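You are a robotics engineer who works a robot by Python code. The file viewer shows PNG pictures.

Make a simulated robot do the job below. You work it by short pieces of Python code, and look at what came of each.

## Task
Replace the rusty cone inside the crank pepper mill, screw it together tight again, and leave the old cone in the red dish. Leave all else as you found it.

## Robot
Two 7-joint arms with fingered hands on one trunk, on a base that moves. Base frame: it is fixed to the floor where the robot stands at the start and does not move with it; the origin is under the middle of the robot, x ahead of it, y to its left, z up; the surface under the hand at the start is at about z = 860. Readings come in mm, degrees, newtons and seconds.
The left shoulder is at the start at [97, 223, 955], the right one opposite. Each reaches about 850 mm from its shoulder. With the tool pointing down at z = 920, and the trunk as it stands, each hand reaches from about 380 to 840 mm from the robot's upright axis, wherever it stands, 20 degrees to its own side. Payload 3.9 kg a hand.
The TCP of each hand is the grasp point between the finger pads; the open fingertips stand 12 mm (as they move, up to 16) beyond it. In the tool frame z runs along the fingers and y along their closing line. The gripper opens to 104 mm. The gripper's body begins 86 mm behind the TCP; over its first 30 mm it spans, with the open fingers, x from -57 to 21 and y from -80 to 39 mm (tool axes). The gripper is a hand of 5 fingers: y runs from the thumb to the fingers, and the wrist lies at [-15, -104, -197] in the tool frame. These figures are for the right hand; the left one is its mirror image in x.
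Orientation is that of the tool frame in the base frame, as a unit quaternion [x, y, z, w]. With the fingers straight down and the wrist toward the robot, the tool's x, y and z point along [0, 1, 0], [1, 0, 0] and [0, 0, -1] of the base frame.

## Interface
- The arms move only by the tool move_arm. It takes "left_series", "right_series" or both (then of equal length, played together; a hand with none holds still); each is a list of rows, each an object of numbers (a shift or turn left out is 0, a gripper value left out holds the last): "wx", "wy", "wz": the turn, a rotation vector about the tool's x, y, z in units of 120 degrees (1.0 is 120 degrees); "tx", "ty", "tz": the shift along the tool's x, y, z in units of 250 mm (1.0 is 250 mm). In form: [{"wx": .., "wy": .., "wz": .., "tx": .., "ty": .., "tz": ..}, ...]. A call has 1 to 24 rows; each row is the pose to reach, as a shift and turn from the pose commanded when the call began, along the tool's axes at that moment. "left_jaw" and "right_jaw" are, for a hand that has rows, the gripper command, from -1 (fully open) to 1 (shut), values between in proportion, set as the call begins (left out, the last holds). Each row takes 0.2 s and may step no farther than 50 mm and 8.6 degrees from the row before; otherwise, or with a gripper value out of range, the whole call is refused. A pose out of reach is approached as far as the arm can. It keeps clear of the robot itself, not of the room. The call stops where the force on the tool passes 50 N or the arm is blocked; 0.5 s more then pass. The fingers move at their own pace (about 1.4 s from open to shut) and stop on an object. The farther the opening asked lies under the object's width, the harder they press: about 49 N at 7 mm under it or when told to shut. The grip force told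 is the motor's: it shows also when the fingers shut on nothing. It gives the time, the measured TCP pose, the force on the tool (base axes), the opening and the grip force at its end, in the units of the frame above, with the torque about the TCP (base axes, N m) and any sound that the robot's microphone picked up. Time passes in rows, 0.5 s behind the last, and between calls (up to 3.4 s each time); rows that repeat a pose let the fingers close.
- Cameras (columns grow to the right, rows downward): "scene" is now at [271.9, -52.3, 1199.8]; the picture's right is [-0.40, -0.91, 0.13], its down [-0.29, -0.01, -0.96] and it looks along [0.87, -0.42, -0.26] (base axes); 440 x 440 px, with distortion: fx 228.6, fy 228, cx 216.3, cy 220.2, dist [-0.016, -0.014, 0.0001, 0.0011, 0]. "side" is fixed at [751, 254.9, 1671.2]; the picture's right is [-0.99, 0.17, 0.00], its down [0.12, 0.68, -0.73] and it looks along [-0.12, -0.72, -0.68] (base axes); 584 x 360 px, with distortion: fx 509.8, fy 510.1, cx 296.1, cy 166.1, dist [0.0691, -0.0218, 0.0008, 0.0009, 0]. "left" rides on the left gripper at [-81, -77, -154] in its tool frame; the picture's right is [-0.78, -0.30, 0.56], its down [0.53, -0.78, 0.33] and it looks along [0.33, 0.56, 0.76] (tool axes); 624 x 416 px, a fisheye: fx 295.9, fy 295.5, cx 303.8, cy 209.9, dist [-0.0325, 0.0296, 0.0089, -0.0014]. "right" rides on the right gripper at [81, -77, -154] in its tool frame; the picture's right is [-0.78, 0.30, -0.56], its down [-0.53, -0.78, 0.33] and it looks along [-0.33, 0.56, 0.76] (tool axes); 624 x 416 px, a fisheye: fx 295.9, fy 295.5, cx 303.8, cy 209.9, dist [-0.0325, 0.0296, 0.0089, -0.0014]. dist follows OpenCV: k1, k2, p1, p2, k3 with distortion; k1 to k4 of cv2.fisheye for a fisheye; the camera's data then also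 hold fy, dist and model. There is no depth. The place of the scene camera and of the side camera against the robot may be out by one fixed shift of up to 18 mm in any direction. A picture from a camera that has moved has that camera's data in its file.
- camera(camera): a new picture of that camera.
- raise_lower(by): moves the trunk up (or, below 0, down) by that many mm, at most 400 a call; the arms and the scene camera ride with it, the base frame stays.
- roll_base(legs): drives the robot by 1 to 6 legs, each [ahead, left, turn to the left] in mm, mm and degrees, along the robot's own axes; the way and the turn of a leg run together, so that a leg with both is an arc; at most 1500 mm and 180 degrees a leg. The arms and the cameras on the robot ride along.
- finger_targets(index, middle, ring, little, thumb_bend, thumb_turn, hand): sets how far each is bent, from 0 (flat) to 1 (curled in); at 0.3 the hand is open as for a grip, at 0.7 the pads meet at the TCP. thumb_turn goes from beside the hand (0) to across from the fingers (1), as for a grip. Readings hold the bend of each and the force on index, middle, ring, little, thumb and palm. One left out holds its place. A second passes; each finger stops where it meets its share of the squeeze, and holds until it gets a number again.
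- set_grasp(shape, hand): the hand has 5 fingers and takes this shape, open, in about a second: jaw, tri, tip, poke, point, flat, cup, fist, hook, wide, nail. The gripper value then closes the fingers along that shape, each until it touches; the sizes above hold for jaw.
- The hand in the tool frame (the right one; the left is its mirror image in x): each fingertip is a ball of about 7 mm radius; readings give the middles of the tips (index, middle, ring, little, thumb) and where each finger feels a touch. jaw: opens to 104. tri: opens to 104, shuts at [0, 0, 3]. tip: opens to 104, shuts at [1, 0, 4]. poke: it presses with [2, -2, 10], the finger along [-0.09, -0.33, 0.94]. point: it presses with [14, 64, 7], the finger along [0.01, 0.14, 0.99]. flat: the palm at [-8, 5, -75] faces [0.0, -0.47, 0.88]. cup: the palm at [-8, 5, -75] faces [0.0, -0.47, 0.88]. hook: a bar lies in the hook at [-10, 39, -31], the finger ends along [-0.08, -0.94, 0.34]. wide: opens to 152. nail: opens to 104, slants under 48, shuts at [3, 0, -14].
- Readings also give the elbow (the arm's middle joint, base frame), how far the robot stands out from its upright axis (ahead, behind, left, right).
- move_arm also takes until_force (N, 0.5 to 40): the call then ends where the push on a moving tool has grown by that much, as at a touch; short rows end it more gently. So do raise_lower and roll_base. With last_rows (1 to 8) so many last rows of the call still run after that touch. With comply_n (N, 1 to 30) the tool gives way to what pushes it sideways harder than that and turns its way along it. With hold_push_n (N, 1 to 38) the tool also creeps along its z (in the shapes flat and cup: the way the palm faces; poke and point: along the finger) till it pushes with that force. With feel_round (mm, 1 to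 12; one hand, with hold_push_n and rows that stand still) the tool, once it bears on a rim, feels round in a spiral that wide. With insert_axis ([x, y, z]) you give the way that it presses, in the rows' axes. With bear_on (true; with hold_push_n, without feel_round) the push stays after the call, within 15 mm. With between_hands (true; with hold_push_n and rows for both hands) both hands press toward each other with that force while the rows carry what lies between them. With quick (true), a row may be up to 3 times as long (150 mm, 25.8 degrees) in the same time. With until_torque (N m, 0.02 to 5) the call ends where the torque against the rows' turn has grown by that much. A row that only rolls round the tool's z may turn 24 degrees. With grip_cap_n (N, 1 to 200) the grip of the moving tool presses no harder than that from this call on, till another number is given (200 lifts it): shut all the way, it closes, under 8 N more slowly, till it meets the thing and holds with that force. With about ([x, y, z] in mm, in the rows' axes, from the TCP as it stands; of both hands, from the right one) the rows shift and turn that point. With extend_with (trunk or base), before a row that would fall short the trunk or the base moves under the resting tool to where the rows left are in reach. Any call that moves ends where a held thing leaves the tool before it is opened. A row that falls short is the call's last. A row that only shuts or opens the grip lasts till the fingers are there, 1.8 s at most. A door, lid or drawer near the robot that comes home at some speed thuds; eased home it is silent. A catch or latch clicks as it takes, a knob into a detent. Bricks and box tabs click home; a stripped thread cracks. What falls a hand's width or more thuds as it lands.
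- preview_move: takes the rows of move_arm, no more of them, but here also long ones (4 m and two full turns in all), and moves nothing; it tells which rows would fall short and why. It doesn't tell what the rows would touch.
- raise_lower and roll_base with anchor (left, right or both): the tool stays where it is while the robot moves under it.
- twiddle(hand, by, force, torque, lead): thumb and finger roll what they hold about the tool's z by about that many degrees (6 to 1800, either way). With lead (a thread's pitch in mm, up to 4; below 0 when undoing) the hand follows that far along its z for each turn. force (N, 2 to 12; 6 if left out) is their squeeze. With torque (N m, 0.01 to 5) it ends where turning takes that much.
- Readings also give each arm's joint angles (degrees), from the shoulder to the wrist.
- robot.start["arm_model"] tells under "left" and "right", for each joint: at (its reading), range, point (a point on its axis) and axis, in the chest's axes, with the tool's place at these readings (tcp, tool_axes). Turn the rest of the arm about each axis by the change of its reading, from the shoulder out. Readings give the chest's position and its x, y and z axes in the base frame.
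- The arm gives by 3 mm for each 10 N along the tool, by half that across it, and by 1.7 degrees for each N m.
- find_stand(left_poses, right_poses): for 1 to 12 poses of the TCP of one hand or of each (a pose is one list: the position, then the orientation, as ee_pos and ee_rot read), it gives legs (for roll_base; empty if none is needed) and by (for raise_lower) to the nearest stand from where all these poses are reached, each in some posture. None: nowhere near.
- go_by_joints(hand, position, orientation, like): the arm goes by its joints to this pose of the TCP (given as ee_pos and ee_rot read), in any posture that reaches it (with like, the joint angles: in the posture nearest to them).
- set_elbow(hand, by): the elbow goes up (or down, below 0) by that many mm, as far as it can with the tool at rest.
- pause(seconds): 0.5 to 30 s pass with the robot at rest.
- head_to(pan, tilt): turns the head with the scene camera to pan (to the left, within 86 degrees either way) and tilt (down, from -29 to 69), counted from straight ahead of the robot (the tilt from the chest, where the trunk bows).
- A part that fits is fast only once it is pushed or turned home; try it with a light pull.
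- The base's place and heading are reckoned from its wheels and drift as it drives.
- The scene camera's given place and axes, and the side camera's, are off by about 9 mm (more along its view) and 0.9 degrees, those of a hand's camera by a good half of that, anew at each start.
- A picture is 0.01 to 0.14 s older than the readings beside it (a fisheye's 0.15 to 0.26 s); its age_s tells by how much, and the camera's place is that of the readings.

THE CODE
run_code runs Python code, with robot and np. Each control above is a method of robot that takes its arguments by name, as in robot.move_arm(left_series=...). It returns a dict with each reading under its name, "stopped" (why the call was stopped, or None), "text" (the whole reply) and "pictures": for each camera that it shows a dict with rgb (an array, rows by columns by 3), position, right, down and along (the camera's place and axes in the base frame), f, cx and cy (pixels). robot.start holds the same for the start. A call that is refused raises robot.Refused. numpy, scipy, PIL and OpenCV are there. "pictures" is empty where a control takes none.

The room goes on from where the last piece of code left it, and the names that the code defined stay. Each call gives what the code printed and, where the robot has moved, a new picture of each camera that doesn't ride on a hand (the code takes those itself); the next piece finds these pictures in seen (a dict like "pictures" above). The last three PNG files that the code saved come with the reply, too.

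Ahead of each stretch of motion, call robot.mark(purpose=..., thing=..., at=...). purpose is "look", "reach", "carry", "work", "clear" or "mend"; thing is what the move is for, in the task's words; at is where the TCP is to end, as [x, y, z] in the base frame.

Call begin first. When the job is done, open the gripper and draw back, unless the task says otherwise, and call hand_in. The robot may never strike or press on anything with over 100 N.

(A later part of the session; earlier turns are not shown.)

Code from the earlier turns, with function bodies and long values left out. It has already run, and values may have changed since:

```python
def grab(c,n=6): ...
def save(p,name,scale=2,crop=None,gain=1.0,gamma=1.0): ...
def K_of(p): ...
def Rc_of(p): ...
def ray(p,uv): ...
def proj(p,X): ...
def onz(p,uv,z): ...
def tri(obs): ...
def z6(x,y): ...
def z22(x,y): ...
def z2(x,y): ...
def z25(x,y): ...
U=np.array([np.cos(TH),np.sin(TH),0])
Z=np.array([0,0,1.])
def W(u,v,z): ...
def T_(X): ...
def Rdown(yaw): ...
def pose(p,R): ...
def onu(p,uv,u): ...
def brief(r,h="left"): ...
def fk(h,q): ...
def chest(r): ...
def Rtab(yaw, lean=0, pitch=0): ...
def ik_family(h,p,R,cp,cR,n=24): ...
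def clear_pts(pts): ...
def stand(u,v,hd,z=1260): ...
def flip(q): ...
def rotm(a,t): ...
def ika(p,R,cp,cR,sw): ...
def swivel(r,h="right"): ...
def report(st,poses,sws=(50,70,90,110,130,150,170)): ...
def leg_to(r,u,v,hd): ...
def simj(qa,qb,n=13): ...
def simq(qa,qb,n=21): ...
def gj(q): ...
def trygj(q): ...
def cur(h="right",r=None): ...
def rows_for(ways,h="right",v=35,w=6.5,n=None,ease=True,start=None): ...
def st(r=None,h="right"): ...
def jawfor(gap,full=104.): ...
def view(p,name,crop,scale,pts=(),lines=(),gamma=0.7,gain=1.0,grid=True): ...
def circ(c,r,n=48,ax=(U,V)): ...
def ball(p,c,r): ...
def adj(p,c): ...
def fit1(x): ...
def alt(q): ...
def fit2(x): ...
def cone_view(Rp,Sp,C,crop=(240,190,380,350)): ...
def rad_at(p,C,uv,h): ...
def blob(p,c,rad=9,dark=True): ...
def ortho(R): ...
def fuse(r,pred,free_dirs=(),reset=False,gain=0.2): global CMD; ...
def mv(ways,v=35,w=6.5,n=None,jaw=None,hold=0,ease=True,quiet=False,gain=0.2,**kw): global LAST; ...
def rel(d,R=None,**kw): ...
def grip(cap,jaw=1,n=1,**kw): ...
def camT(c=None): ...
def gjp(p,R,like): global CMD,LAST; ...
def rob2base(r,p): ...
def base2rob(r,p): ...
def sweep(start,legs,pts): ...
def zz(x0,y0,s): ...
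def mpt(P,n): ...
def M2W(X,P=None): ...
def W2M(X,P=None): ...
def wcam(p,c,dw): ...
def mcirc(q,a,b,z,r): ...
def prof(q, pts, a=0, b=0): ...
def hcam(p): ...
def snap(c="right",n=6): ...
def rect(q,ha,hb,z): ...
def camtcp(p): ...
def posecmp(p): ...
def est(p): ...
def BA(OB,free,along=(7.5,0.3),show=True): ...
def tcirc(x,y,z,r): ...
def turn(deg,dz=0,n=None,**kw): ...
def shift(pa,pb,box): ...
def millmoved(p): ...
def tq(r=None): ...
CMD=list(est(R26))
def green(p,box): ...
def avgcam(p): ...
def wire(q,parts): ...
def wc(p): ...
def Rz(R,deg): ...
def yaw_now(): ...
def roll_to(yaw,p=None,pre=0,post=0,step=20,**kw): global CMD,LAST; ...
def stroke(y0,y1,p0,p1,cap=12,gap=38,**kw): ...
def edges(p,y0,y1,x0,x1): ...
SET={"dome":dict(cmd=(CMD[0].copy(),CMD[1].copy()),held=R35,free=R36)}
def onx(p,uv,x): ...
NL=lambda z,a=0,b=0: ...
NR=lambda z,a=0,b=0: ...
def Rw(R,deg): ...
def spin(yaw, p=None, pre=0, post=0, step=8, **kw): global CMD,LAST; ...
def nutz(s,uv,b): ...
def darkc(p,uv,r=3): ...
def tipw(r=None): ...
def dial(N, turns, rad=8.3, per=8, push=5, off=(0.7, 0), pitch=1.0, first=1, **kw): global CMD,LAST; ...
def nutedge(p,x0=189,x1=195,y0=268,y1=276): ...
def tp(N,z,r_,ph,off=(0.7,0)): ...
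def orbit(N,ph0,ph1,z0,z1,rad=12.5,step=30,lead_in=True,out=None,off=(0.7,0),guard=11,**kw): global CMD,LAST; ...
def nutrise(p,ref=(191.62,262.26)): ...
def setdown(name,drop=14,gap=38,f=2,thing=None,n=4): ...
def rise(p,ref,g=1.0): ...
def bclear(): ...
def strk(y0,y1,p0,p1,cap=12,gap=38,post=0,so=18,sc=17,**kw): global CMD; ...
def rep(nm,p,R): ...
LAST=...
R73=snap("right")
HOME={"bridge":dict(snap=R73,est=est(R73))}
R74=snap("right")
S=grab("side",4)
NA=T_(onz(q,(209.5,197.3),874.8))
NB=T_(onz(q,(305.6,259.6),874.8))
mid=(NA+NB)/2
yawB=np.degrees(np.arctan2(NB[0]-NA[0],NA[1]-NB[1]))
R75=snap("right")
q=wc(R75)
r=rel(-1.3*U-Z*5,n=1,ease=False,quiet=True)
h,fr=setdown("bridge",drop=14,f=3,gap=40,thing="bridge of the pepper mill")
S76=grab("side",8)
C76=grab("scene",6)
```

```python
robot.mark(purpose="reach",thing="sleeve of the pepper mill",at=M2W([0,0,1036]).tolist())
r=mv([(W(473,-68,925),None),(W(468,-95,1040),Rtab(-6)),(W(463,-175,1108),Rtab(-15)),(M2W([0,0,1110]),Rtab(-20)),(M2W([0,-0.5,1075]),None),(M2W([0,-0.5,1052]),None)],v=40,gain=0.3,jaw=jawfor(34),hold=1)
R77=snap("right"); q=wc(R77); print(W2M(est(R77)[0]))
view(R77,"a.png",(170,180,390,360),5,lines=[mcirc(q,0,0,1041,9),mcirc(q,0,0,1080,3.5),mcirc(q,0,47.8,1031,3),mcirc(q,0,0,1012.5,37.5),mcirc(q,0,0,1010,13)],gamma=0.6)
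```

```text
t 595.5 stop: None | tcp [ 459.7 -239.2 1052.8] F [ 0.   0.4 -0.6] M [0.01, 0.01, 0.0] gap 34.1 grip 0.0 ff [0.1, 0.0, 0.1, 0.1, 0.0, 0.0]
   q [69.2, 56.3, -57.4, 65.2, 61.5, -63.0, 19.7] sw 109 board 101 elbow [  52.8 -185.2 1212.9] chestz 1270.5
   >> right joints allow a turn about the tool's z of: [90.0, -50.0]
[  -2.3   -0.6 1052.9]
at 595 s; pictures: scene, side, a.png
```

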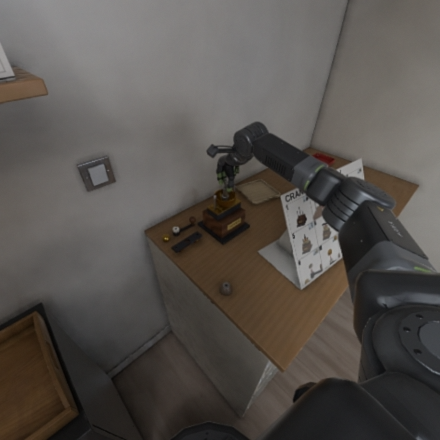

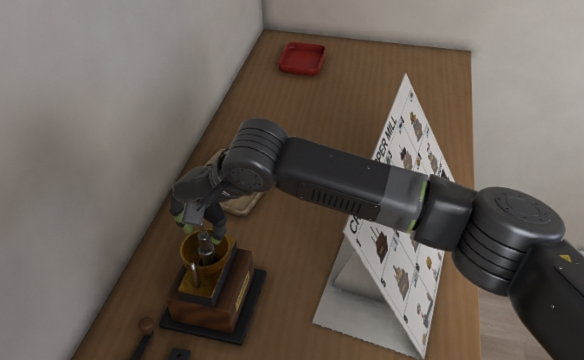

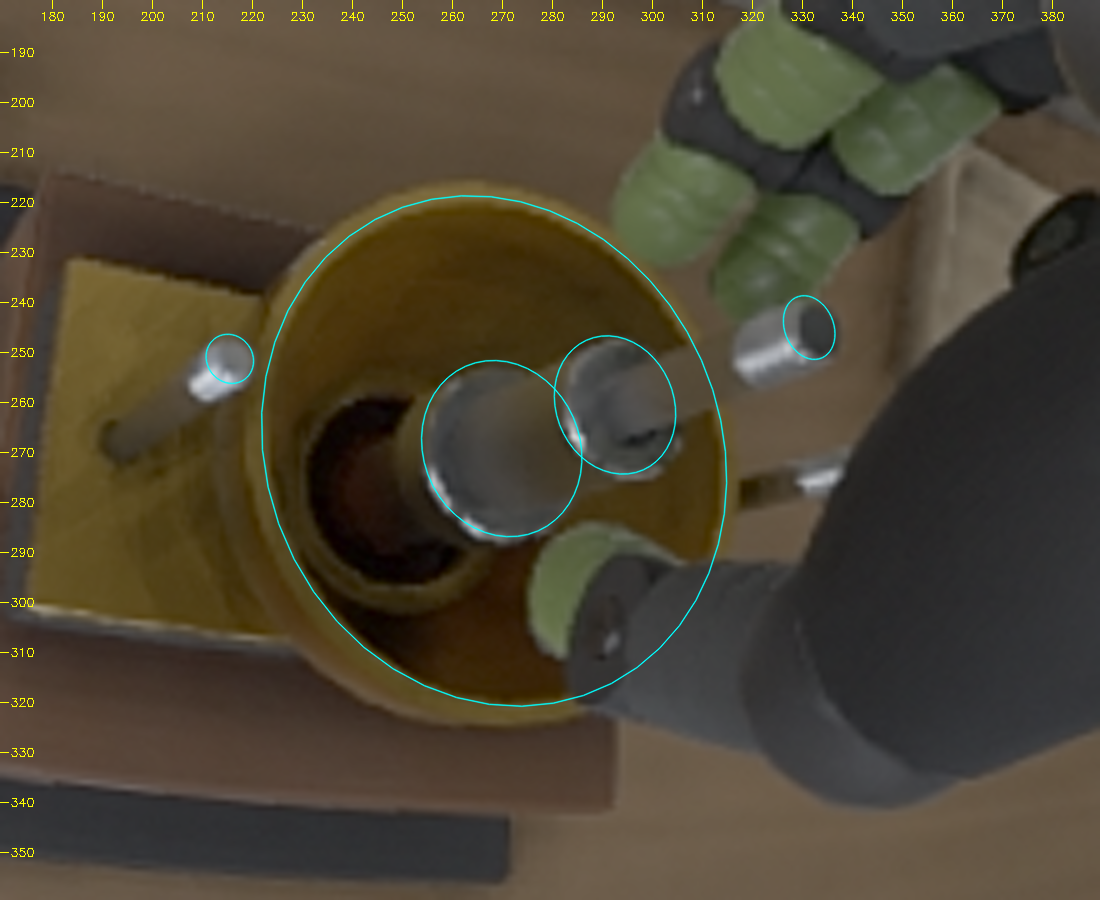

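```python
r=mv([(M2W([1.0,-0.8,1033.5]),None)],n=3,hold=1,ease=False,gain=0); print(W2M(cur()[0]))
r=grip(11,n=1); tq()
R78=snap("right"); q=wc(R78); print(W2M(est(R78)[0])); HOME["sleeve"]=dict(snap=R78,est=est(R78))
view(R78,"a.png",(190,180,400,350),5,lines=[mcirc(q,0,0,1041,9),mcirc(q,0,0,1080,3.5),mcirc(q,0,47.8,1031,3)],gamma=0.6)
```

```text
t 596.5 stop: None | tcp [ 462.9 -238.3 1033.7] F [-0.3 -0.3 -0.6] M [0.01, -0.01, 0.01] gap 34.1 grip 0.0 ff [0.0, 0.0, 0.0, 0.0, 0.1, 0.0]
   q [67.4, 55.5, -57.5, 64.1, 61.0, -60.6, 19.8] sw 108 board 88 elbow [  56.  -184.8 1205.1] chestz 1270.5
   >> right joints allow a turn about the tool's z of: [90.0, -50.0]
[   1.2   -0.1 1033.7]
t 598.0 stop: None | tcp [ 463.4 -238.3 1033.8] F [ 0.1 -0.4  0.2] M [0.0, -0.03, 0.0] gap 10.4 grip 5.1 ff [1.3, 1.1, 0.1, 0.0, 1.3, 0.0]
   q [67.4, 55.5, -57.5, 64.0, 61.0, -60.6, 19.8] sw 108 board 87 elbow [  56.1 -186.6 1205.1] chestz 1270.5
   >> right_touch: [[3.9, 6.1, 3.8], [-5.9, 6.1, 4.0], -, -, [-1.4, -9.8, 2.4]]
   >> right joints allow a turn about the tool's z of: [90.0, -50.0]
   tips [9.4, 9.4, 5.4] [0.1, -17.1, 3.0]
   Mz 0.0 F [0.1, -0.4, 0.2] gap 10.4 grip 5.1 [1.3, 1.1] 1.3 tips x [9.4, -7.9, 0.1] None []
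[   1.     0.3 1033.3]
at 598 s; pictures: scene, side, a.png
```

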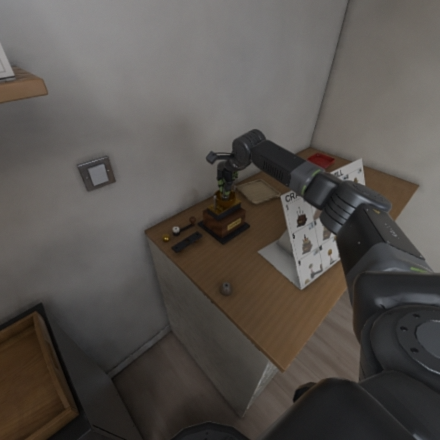

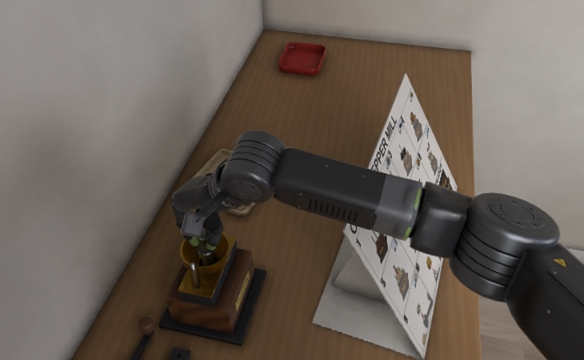

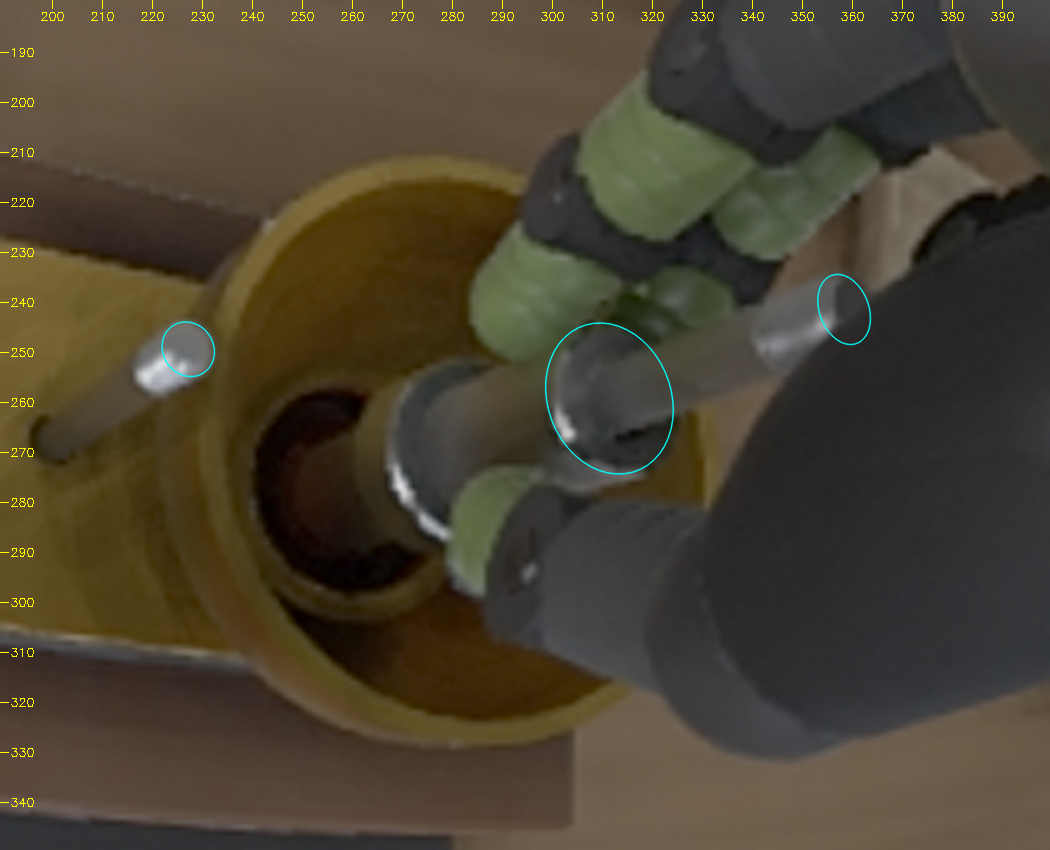

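```python
robot.mark(purpose="carry",thing="sleeve of the pepper mill",at=W(511,-88,926).tolist())
r=mv([(CMD[0]+Z*2,None),(M2W([0.8,-0.6,1075]),None)],n=10,ease=True,gain=0,until_force=5); tq()
R79=snap("right"); q=wc(R79); print(W2M(est(R79)[0]))
view(R79,"a.png",(190,180,400,350),5,lines=[mcirc(q,0,0,1080,3.5),mcirc(q,0,47.8,1031,3)],gamma=0.6)
```

```text
t 600.5 stop: None | tcp [ 463.4 -236.7 1074. ] F [-0.5  1.9 -1.8] M [0.01, 0.0, 0.0] gap 9.7 grip 11.3 ff [2.8, 5.9, 0.0, 0.0, 9.2, 0.0]
   q [71.3, 55.6, -56.2, 64.6, 61.2, -65.8, 18.8] sw 111 board 116 elbow [  60.9 -186.3 1215.9] chestz 1270.5
   >> right_touch: [[4.2, 5.1, 2.8], [-8.6, 6.7, 3.4], -, -, [-1.4, -9.5, 3.3]]
   >> right joints allow a turn about the tool's z of: [90.0, -50.0]
   Mz 0.0 F [-0.5, 1.9, -1.8] gap 9.7 grip 11.3 [2.8, 5.9] 9.2 tips x [9.4, -8.8, 1.1] None []
[   1.8    1.4 1073.9]
at 601 s; pictures: scene, side, a.png
```

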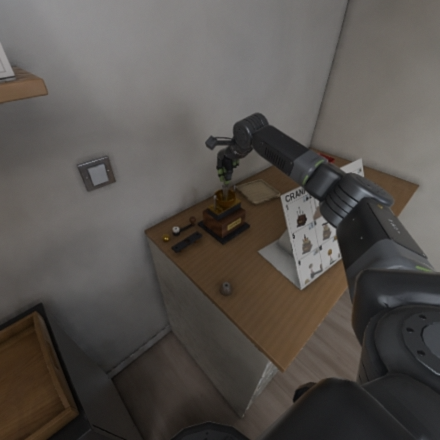

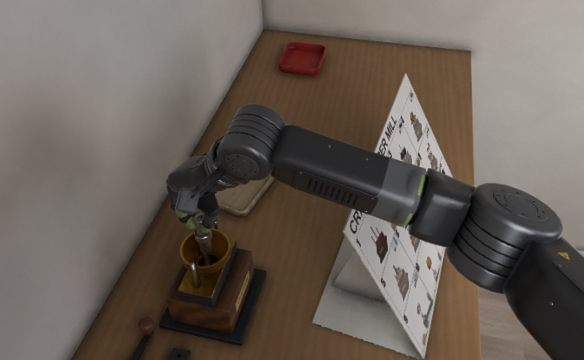

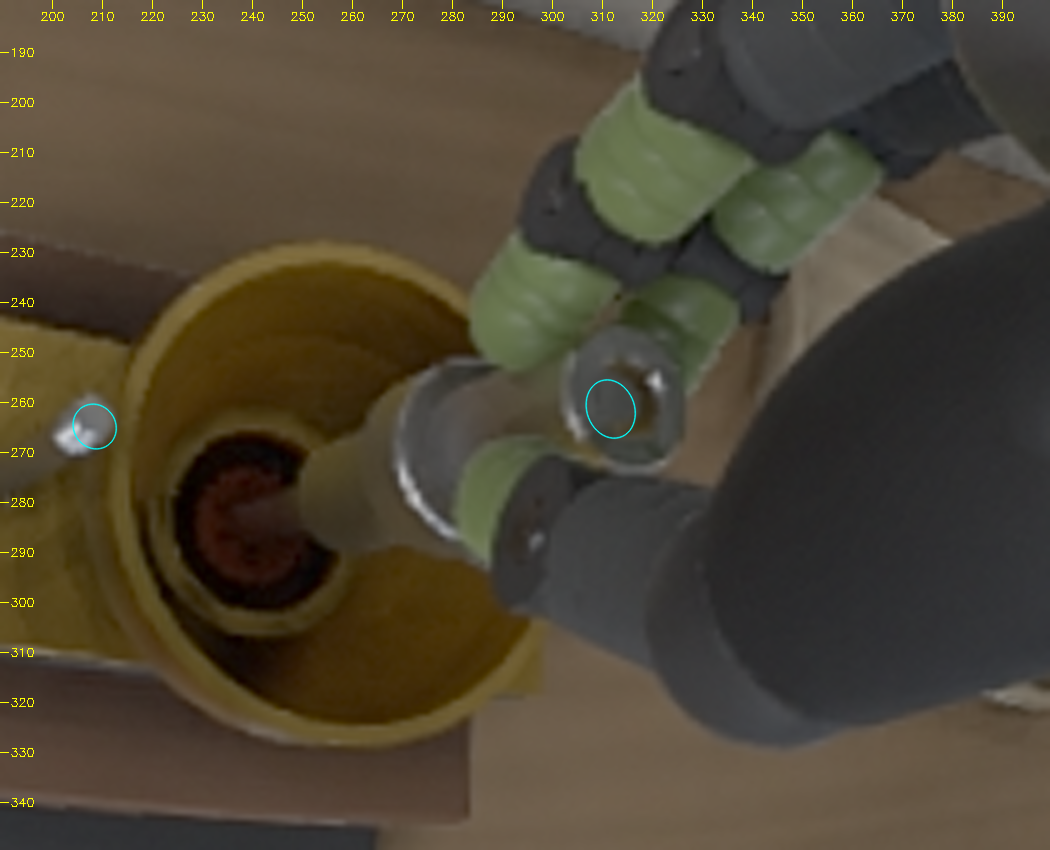

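```python
r=mv([(M2W([0.3,-0.8,1157]),None)],n=10,ease=False,gain=0,until_force=6); tq()
assert r["stopped"] is None
R80=snap("right"); q=wc(R80); print(W2M(est(R80)[0]))
view(R80,"a.png",(190,200,370,340),6,lines=[mcirc(q,0,0,1080,3.5),mcirc(q,0,47.8,1031,3)],gamma=0.6)
S=grab("side",4); view(S,"s.png",(150,150,260,290),7,gamma=0.7)
C=grab("scene",6); view(C,"c.png",(195,140,255,215),12,gamma=0.7)
```

```text
t 604.3 stop: None | tcp [ 459.9 -237.9 1156.6] F [ 0.1  0.7 -1.2] M [0.01, -0.02, 0.01] gap 10.2 grip 11.0 ff [2.0, 9.2, 0.0, 0.0, 9.8, 0.0]
   q [80.5, 54.0, -54.0, 62.9, 60.9, -75.9, 16.0] sw 118 board 168 elbow [  73.3 -183.8 1251.5] chestz 1270.5
   >> right_touch: [[3.6, 3.5, 3.2], [-6.6, 7.0, 3.1], -, -, [-2.5, -9.2, 2.8]]
   >> right joints allow a turn about the tool's z of: [90.0, -50.0]
   Mz 0.01 F [0.1, 0.7, -1.2] gap 10.2 grip 11.0 [2.0, 9.2] 9.8 tips x [9.3, -7.4, -0.9] None []
[  -1.1    1.3 1156.5]
at 604 s; pictures: scene, side, a.png, s.png, c.png
```

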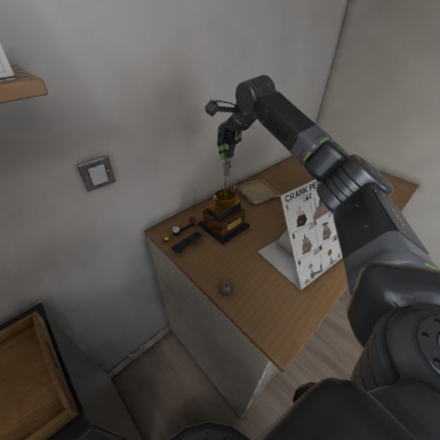

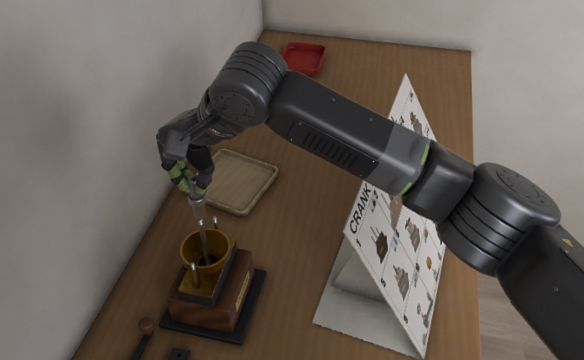

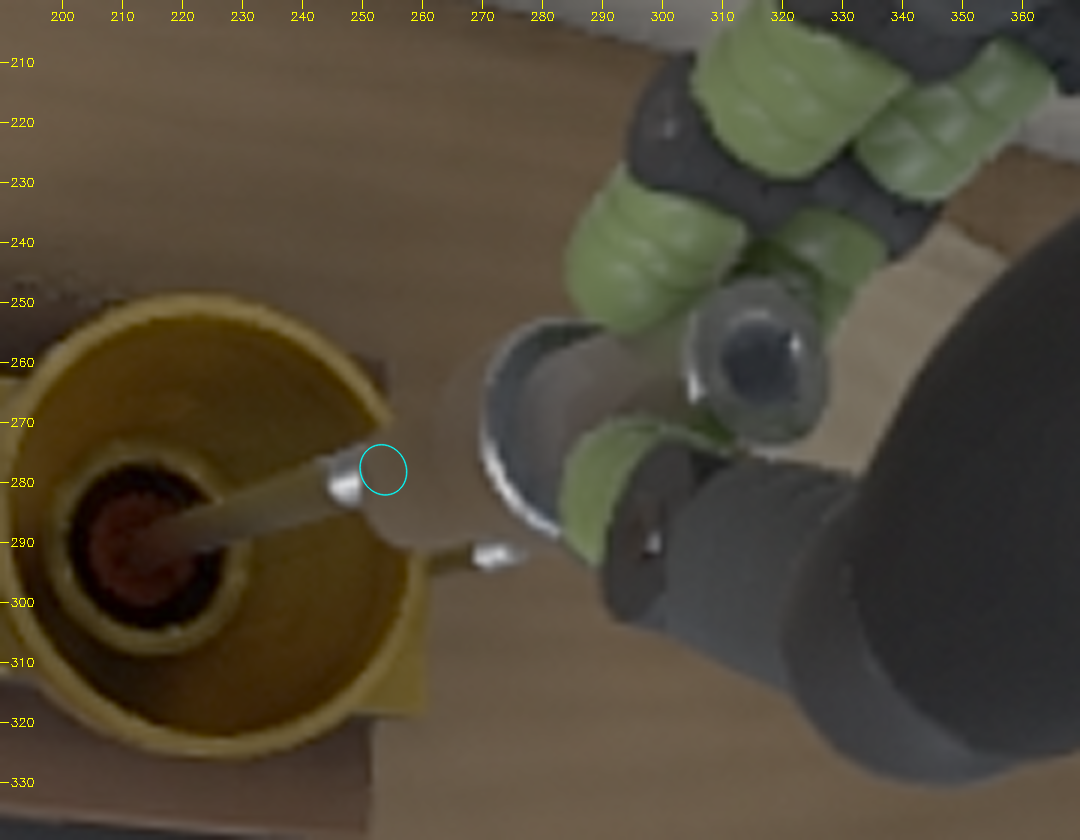

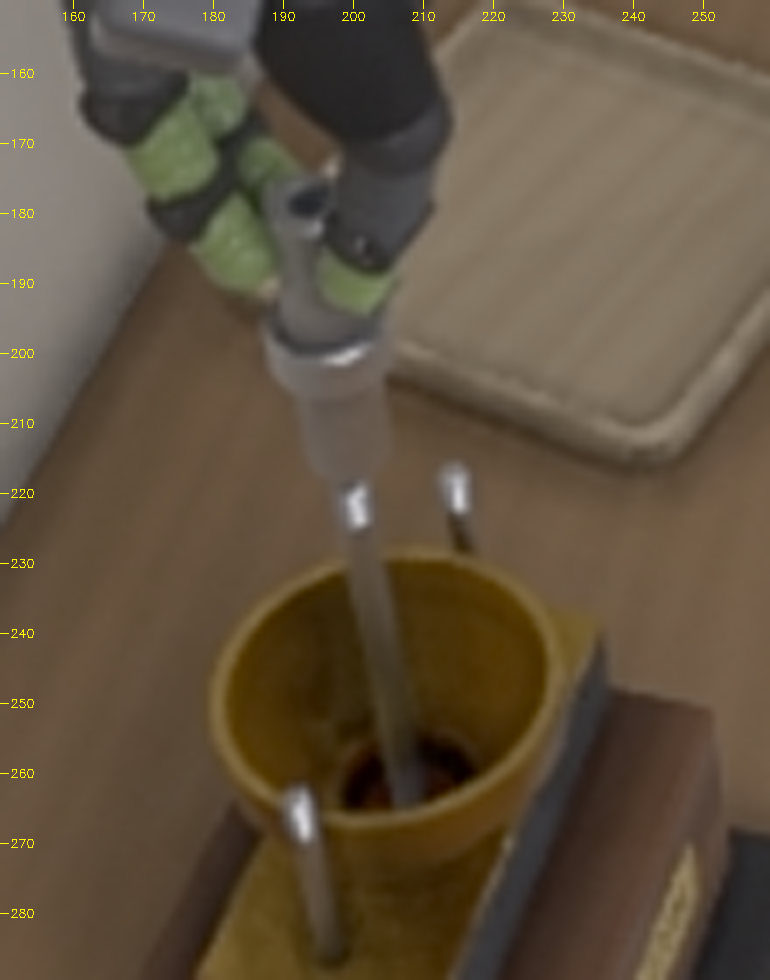

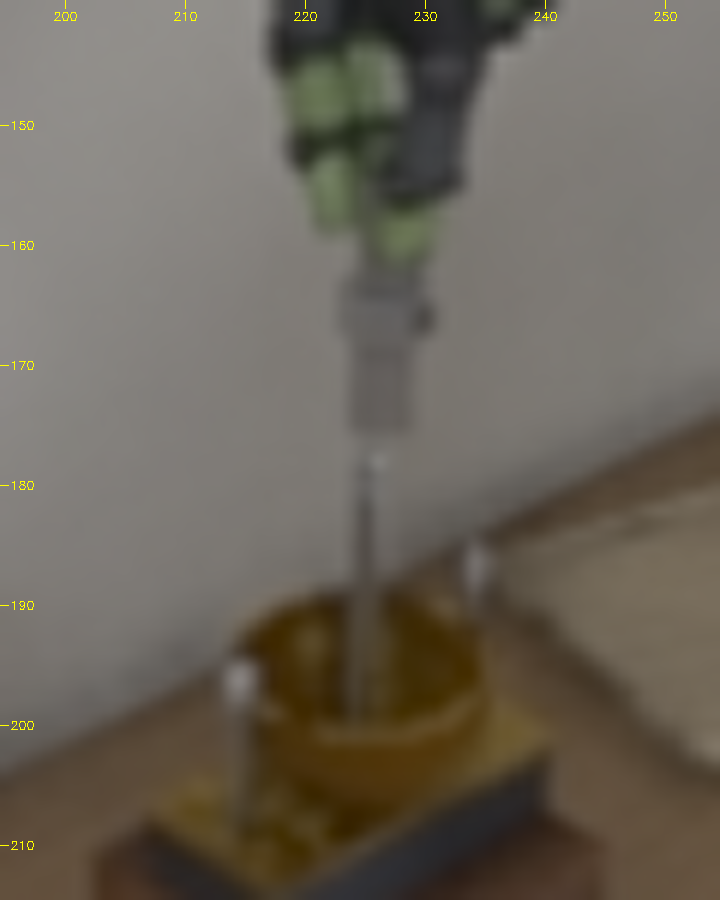

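```python
r=mv([(W(468,-200,1160),None),(W(500,-110,1110),None),(W(513,-87,1030),None),(W(513,-86,938),None)],v=34,gain=0.3,hold=1); tq()
R81=snap("right"); q=wc(R81); print(T_(est(R81)[0]))
view(R81,"a.png",(170,160,400,360),5,gamma=0.6,lines=[tcirc(-3.5,-1.5,z,r_) for z,r_ in ((-7.5,9),(23,13),(66,9))])
```

```text
t 607.4 stop: None | tcp [512.5 -84.5 937.6] F [ 0.6 -0.2 -1.1] M [-0.04, 0.01, 0.01] gap 10.1 grip 11.1 ff [2.6, 9.6, 0.0, 0.0, 9.6, 0.0]
   q [62.2, 39.9, -64.4, 66.2, 43.9, -58.0, 42.8] sw 107 board 119 elbow [ 107.9 -126.6 1154.9] chestz 1271.1
   >> right_touch: [[3.8, 5.0, 4.4], [-6.9, 7.2, 3.1], -, -, [-1.0, -9.3, 2.8]]
   >> right joints allow a turn about the tool's z of: [70.0, -60.0]
   Mz 0.01 F [0.6, -0.2, -1.1] gap 10.1 grip 11.1 [2.6, 9.6] 9.6 tips x [8.2, -7.4, 0.0] None []
[512.5 -82.8 937.6]
at 607 s; pictures: scene, side, a.png
```

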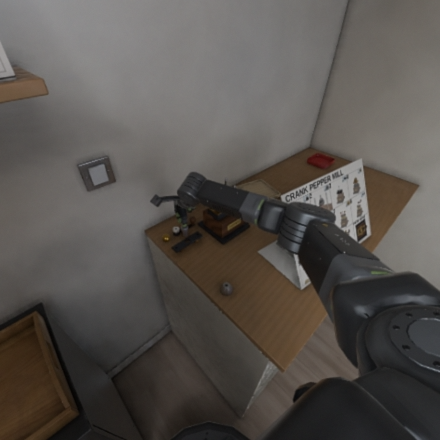

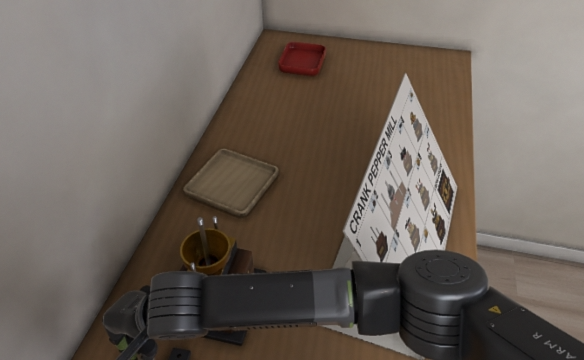

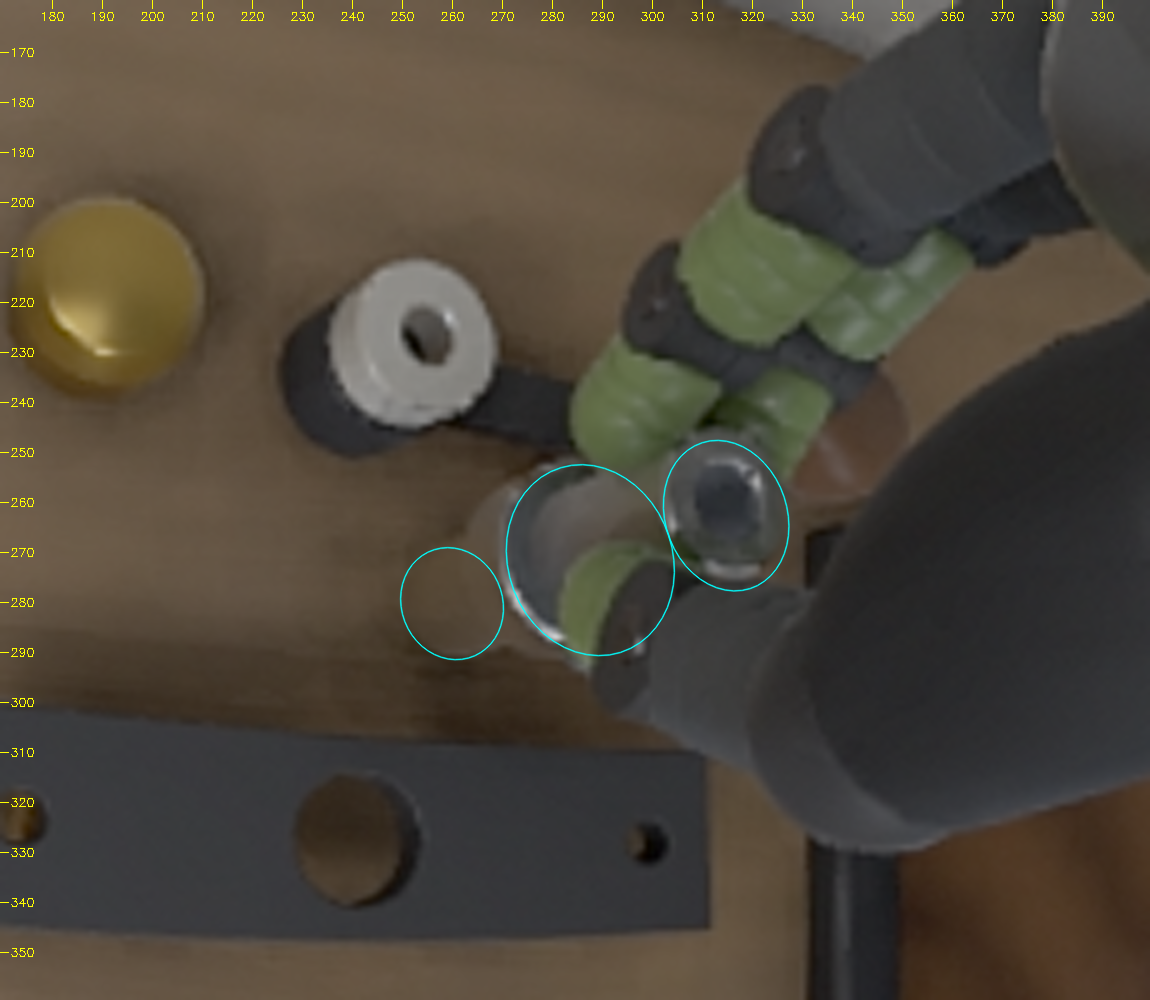

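```python
h,fr=setdown("sleeve",drop=18,f=2,gap=34,n=6,thing="sleeve of the pepper mill")
view(fr or h,"a.png",(170,160,400,360),5,gamma=0.6)
C=grab("scene",6); view(C,"c.png",(150,190,230,260),12,gamma=0.7)
```

```text
t 609.1 stop: stopped in row 6 (right hand): the force on the tool changed by as much as was asked; the commanded pose now lies on the row's line, as far along as the tool got | tcp [512.4 -85.5 926.7] F [-0.6  0.3 -1. ] M [0.01, -0.01, -0.05] gap 10.2 grip 11.2 ff [2.5, 9.7, 0.1, 0.0, 10.4, 0.0]
   q [61.3, 39.4, -64.3, 65.1, 43.4, -56.7, 42.7] sw 107 board 119 elbow [ 112.1 -124.8 1151.6] chestz 1271.1
   >> right_touch: [[3.3, 5.3, 4.1], [-6.7, 7.2, 2.4], -, -, [-0.9, -9.3, 3.1]]
   >> right joints allow a turn about the tool's z of: [70.0, -60.0]
   >> stopped in row 6 (right hand): the force on the tool changed by as much as was asked; the commanded pose now lies on the row's line, as far along as the tool got
t 610.8 stop: None | tcp [512.1 -85.6 927.1] F [-0.7  0.4 -0.1] M [0.03, 0.0, 0.01] gap 35.5 grip 0.1 ff [0.0, 0.0, 0.0, 0.0, 0.0, 0.0]
   q [61.3, 39.4, -64.2, 65.1, 43.4, -56.7, 42.7] sw 107 board 119 elbow [ 108.5 -121.9 1151.9] chestz 1271.1
   >> right joints allow a turn about the tool's z of: [70.0, -60.0]
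   tips [9.0, 24.1, 3.9] [-0.2, -25.4, 3.6]
at 611 s; pictures: scene, side, a.png, c.png
```

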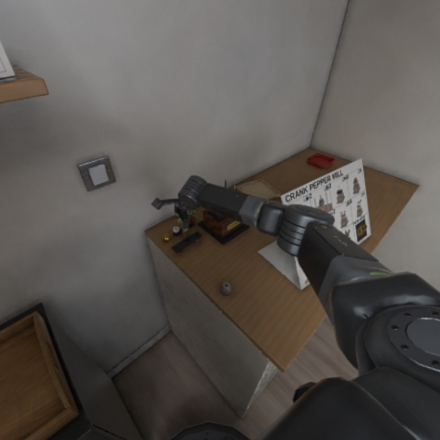

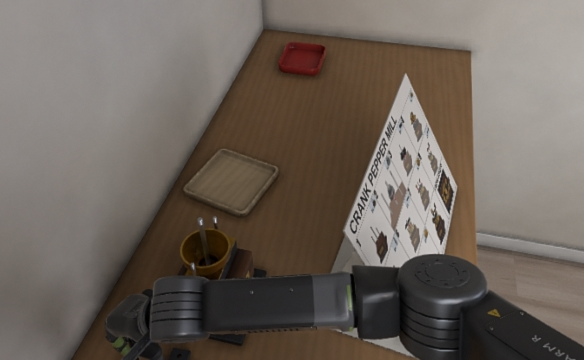

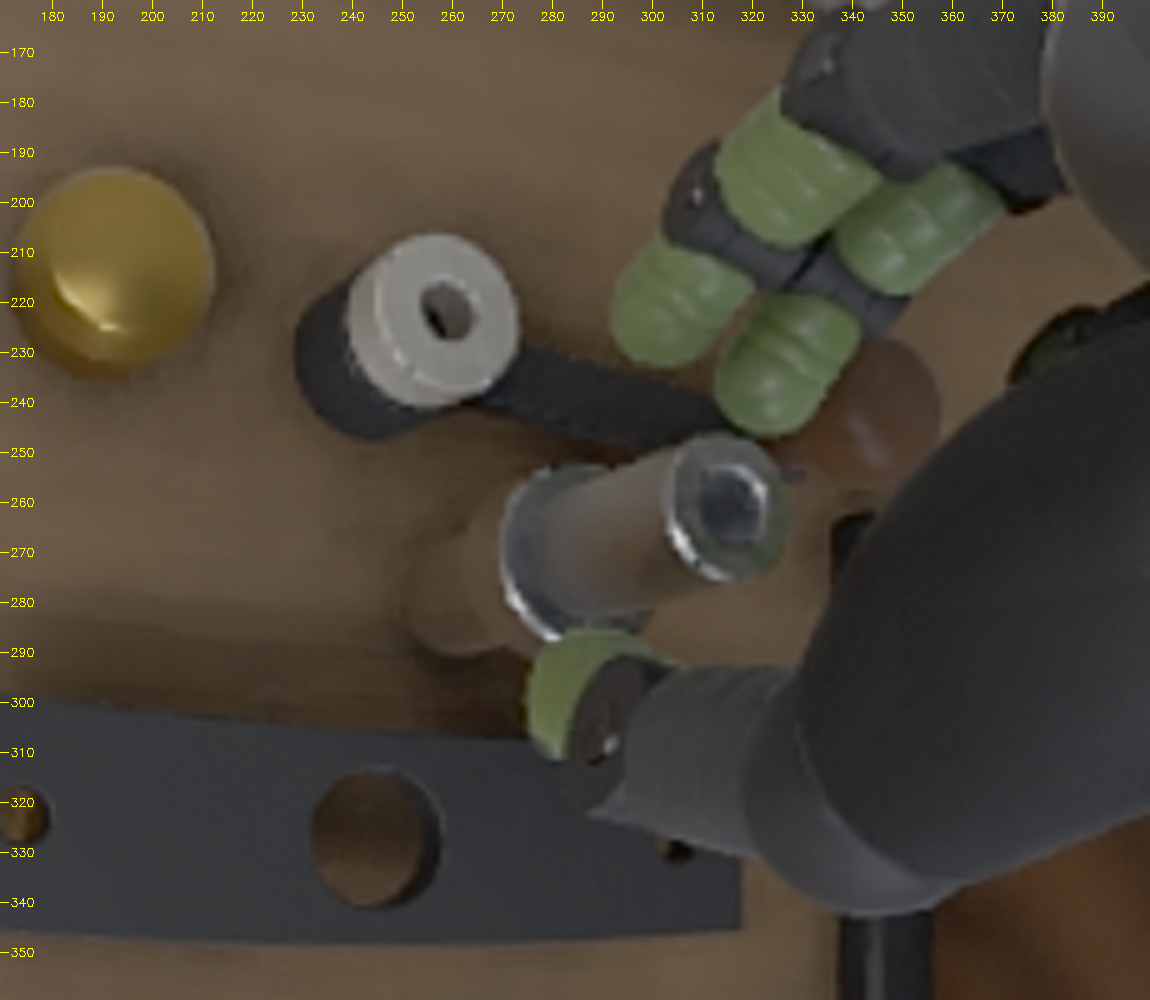

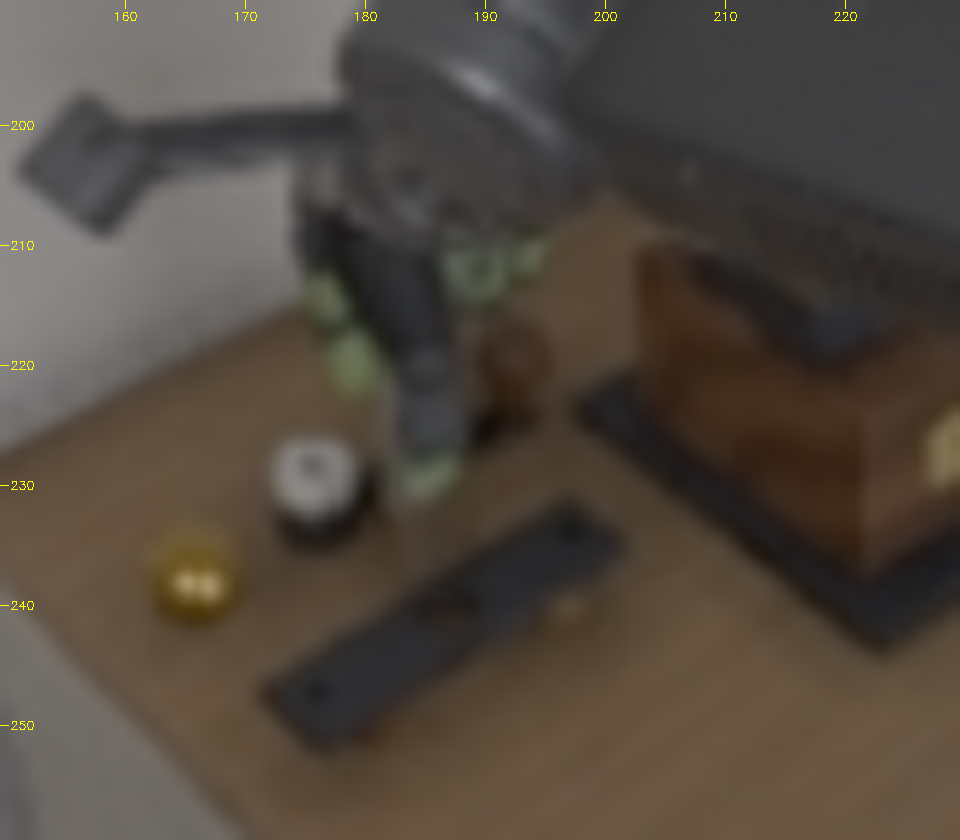

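```python
robot.mark(purpose="reach",thing="hopper of the pepper mill",at=M2W([0,0,1010.5]).tolist())
r=mv([(W(512.5,-86,975),None)],n=3,gain=0,quiet=True)
r=mv([(W(495,-115,1065),Rtab(-27)),(W(470,-190,1112),Rtab(-38)),(M2W([0,0,1110]),Rtab(-44)),(M2W([0,-0.5,1075]),None),(M2W([0,-0.5,1032]),None)],v=40,gain=0.3,jaw=jawfor(97),hold=1)
R82=snap("right"); q=wc(R82); print(W2M(est(R82)[0]),LAST["right_fingertips"])
view(R82,"a.png",(170,130,430,390),4.5,lines=[mcirc(q,0,0,1080,3.5),mcirc(q,0,47.8,1031,3),mcirc(q,0,-47.8,1031,3),mcirc(q,0,0,1012.5,40.5),mcirc(q,0,0,997,40.5)]+wire(q,["flange"]),gamma=0.6)
```

```text
t 615.3 stop: None | tcp [ 461.7 -237.3 1032. ] F [ 0.1 -0.4 -0.7] M [-0.04, 0.01, -0.02] gap 94.2 grip 0.2 ff [0.0, 0.0, 0.0, 0.1, 0.0, 0.0]
   q [68.8, 52.2, -59.9, 67.0, 44.6, -71.8, 51.0] sw 108 board 96 elbow [  72.4 -172.1 1200.8] chestz 1269.5
   >> right joints allow a turn about the tool's z of: [60.0, -70.0]
[   0.5    1.4 1031.5] [[9.8, 55.1, 3.9], [-8.2, 54.6, 4.3], [-25.1, -7.0, -54.6], [-36.0, -8.2, -60.6], [-0.3, -55.9, 1.8]]
at 615 s; pictures: scene, side, a.png
```

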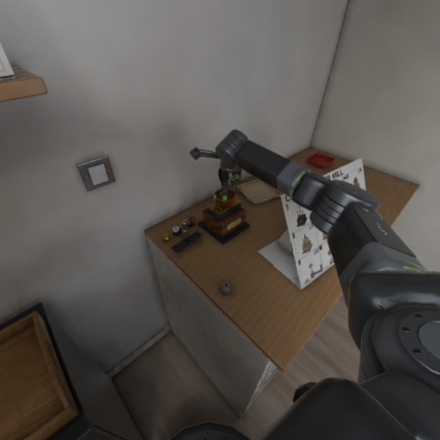

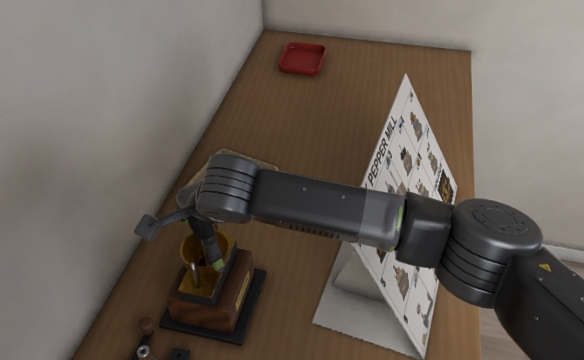

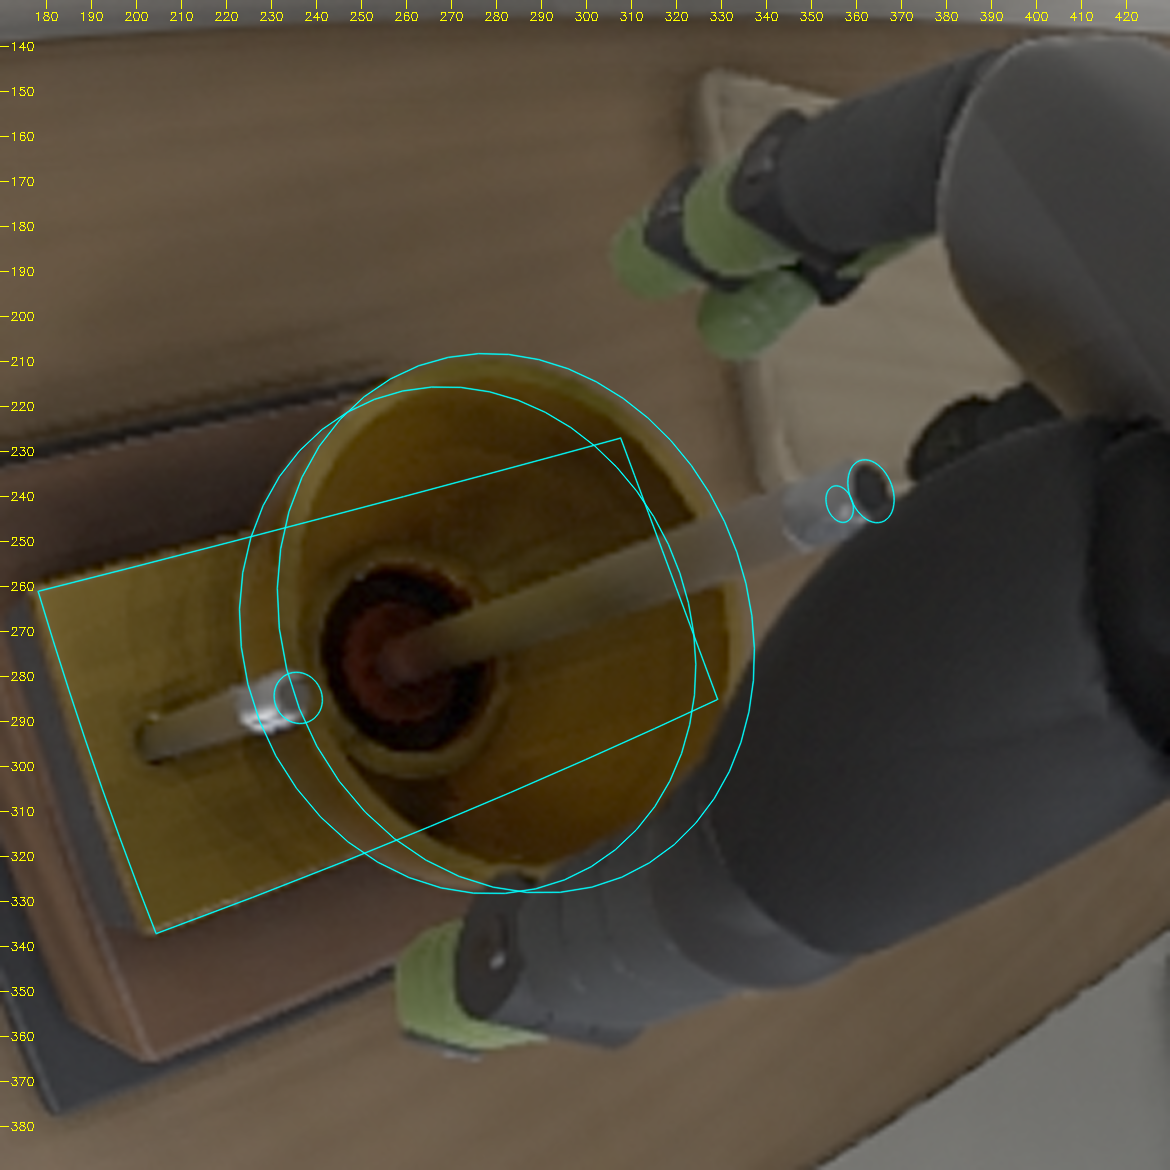

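```python
r=mv([(M2W([0,-1.0,1009.5]),None)],n=5,hold=1,ease=False,gain=0,until_force=3); print(W2M(cur()[0]))
assert r["stopped"] is None
r=grip(30,n=1); tq()
R83=snap("right"); q=wc(R83); print(W2M(est(R83)[0])); HOME["hopper"]=dict(snap=R83,est=est(R83))
view(R83,"a.png",(170,130,430,390),4.5,lines=[mcirc(q,0,0,1080,3.5),mcirc(q,0,47.8,1031,3),mcirc(q,0,0,1011.5,39.7)]+wire(q,["flange"]),gamma=0.6)
```

```text
t 616.9 stop: None | tcp [ 464.1 -239.  1008.7] F [-0.3 -0.1 -0.2] M [0.01, 0.01, 0.01] gap 94.2 grip 0.2 ff [0.0, 0.0, 0.0, 0.1, 0.0, 0.1]
   q [66.5, 51.7, -60.0, 65.7, 43.8, -69.1, 51.7] sw 107 board 82 elbow [  75.6 -173.7 1195.2] chestz 1269.5
   >> right joints allow a turn about the tool's z of: [60.0, -70.0]
[   2.3   -0.9 1008.7]
t 618.6 stop: None | tcp [ 463.9 -239.  1008.7] F [-0.6 -0.2  0.5] M [0.09, 0.0, -0.02] gap 69.5 grip 30.3 ff [14.8, 14.4, 0.0, 0.1, 29.9, 0.0]
   q [66.5, 51.7, -60.0, 65.6, 43.8, -69.1, 51.7] sw 107 board 82 elbow [  75.6 -173.7 1195.2] chestz 1269.5
   >> right_touch: [[8.8, 38.5, 4.3], [-7.1, 37.8, 3.6], -, -, [0.2, -38.6, 2.7]]
   >> right joints allow a turn about the tool's z of: [60.0, -70.0]
   tips [9.7, 42.3, 4.4] [0.5, -43.1, 2.8]
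   Mz -0.02 F [-0.6, -0.2, 0.5] gap 69.5 grip 30.3 [14.8, 14.4] 29.9 tips x [9.7, -8.1, 0.5] None []
[   1.2   -0.3 1008.8]
at 619 s; pictures: scene, side, a.png
```

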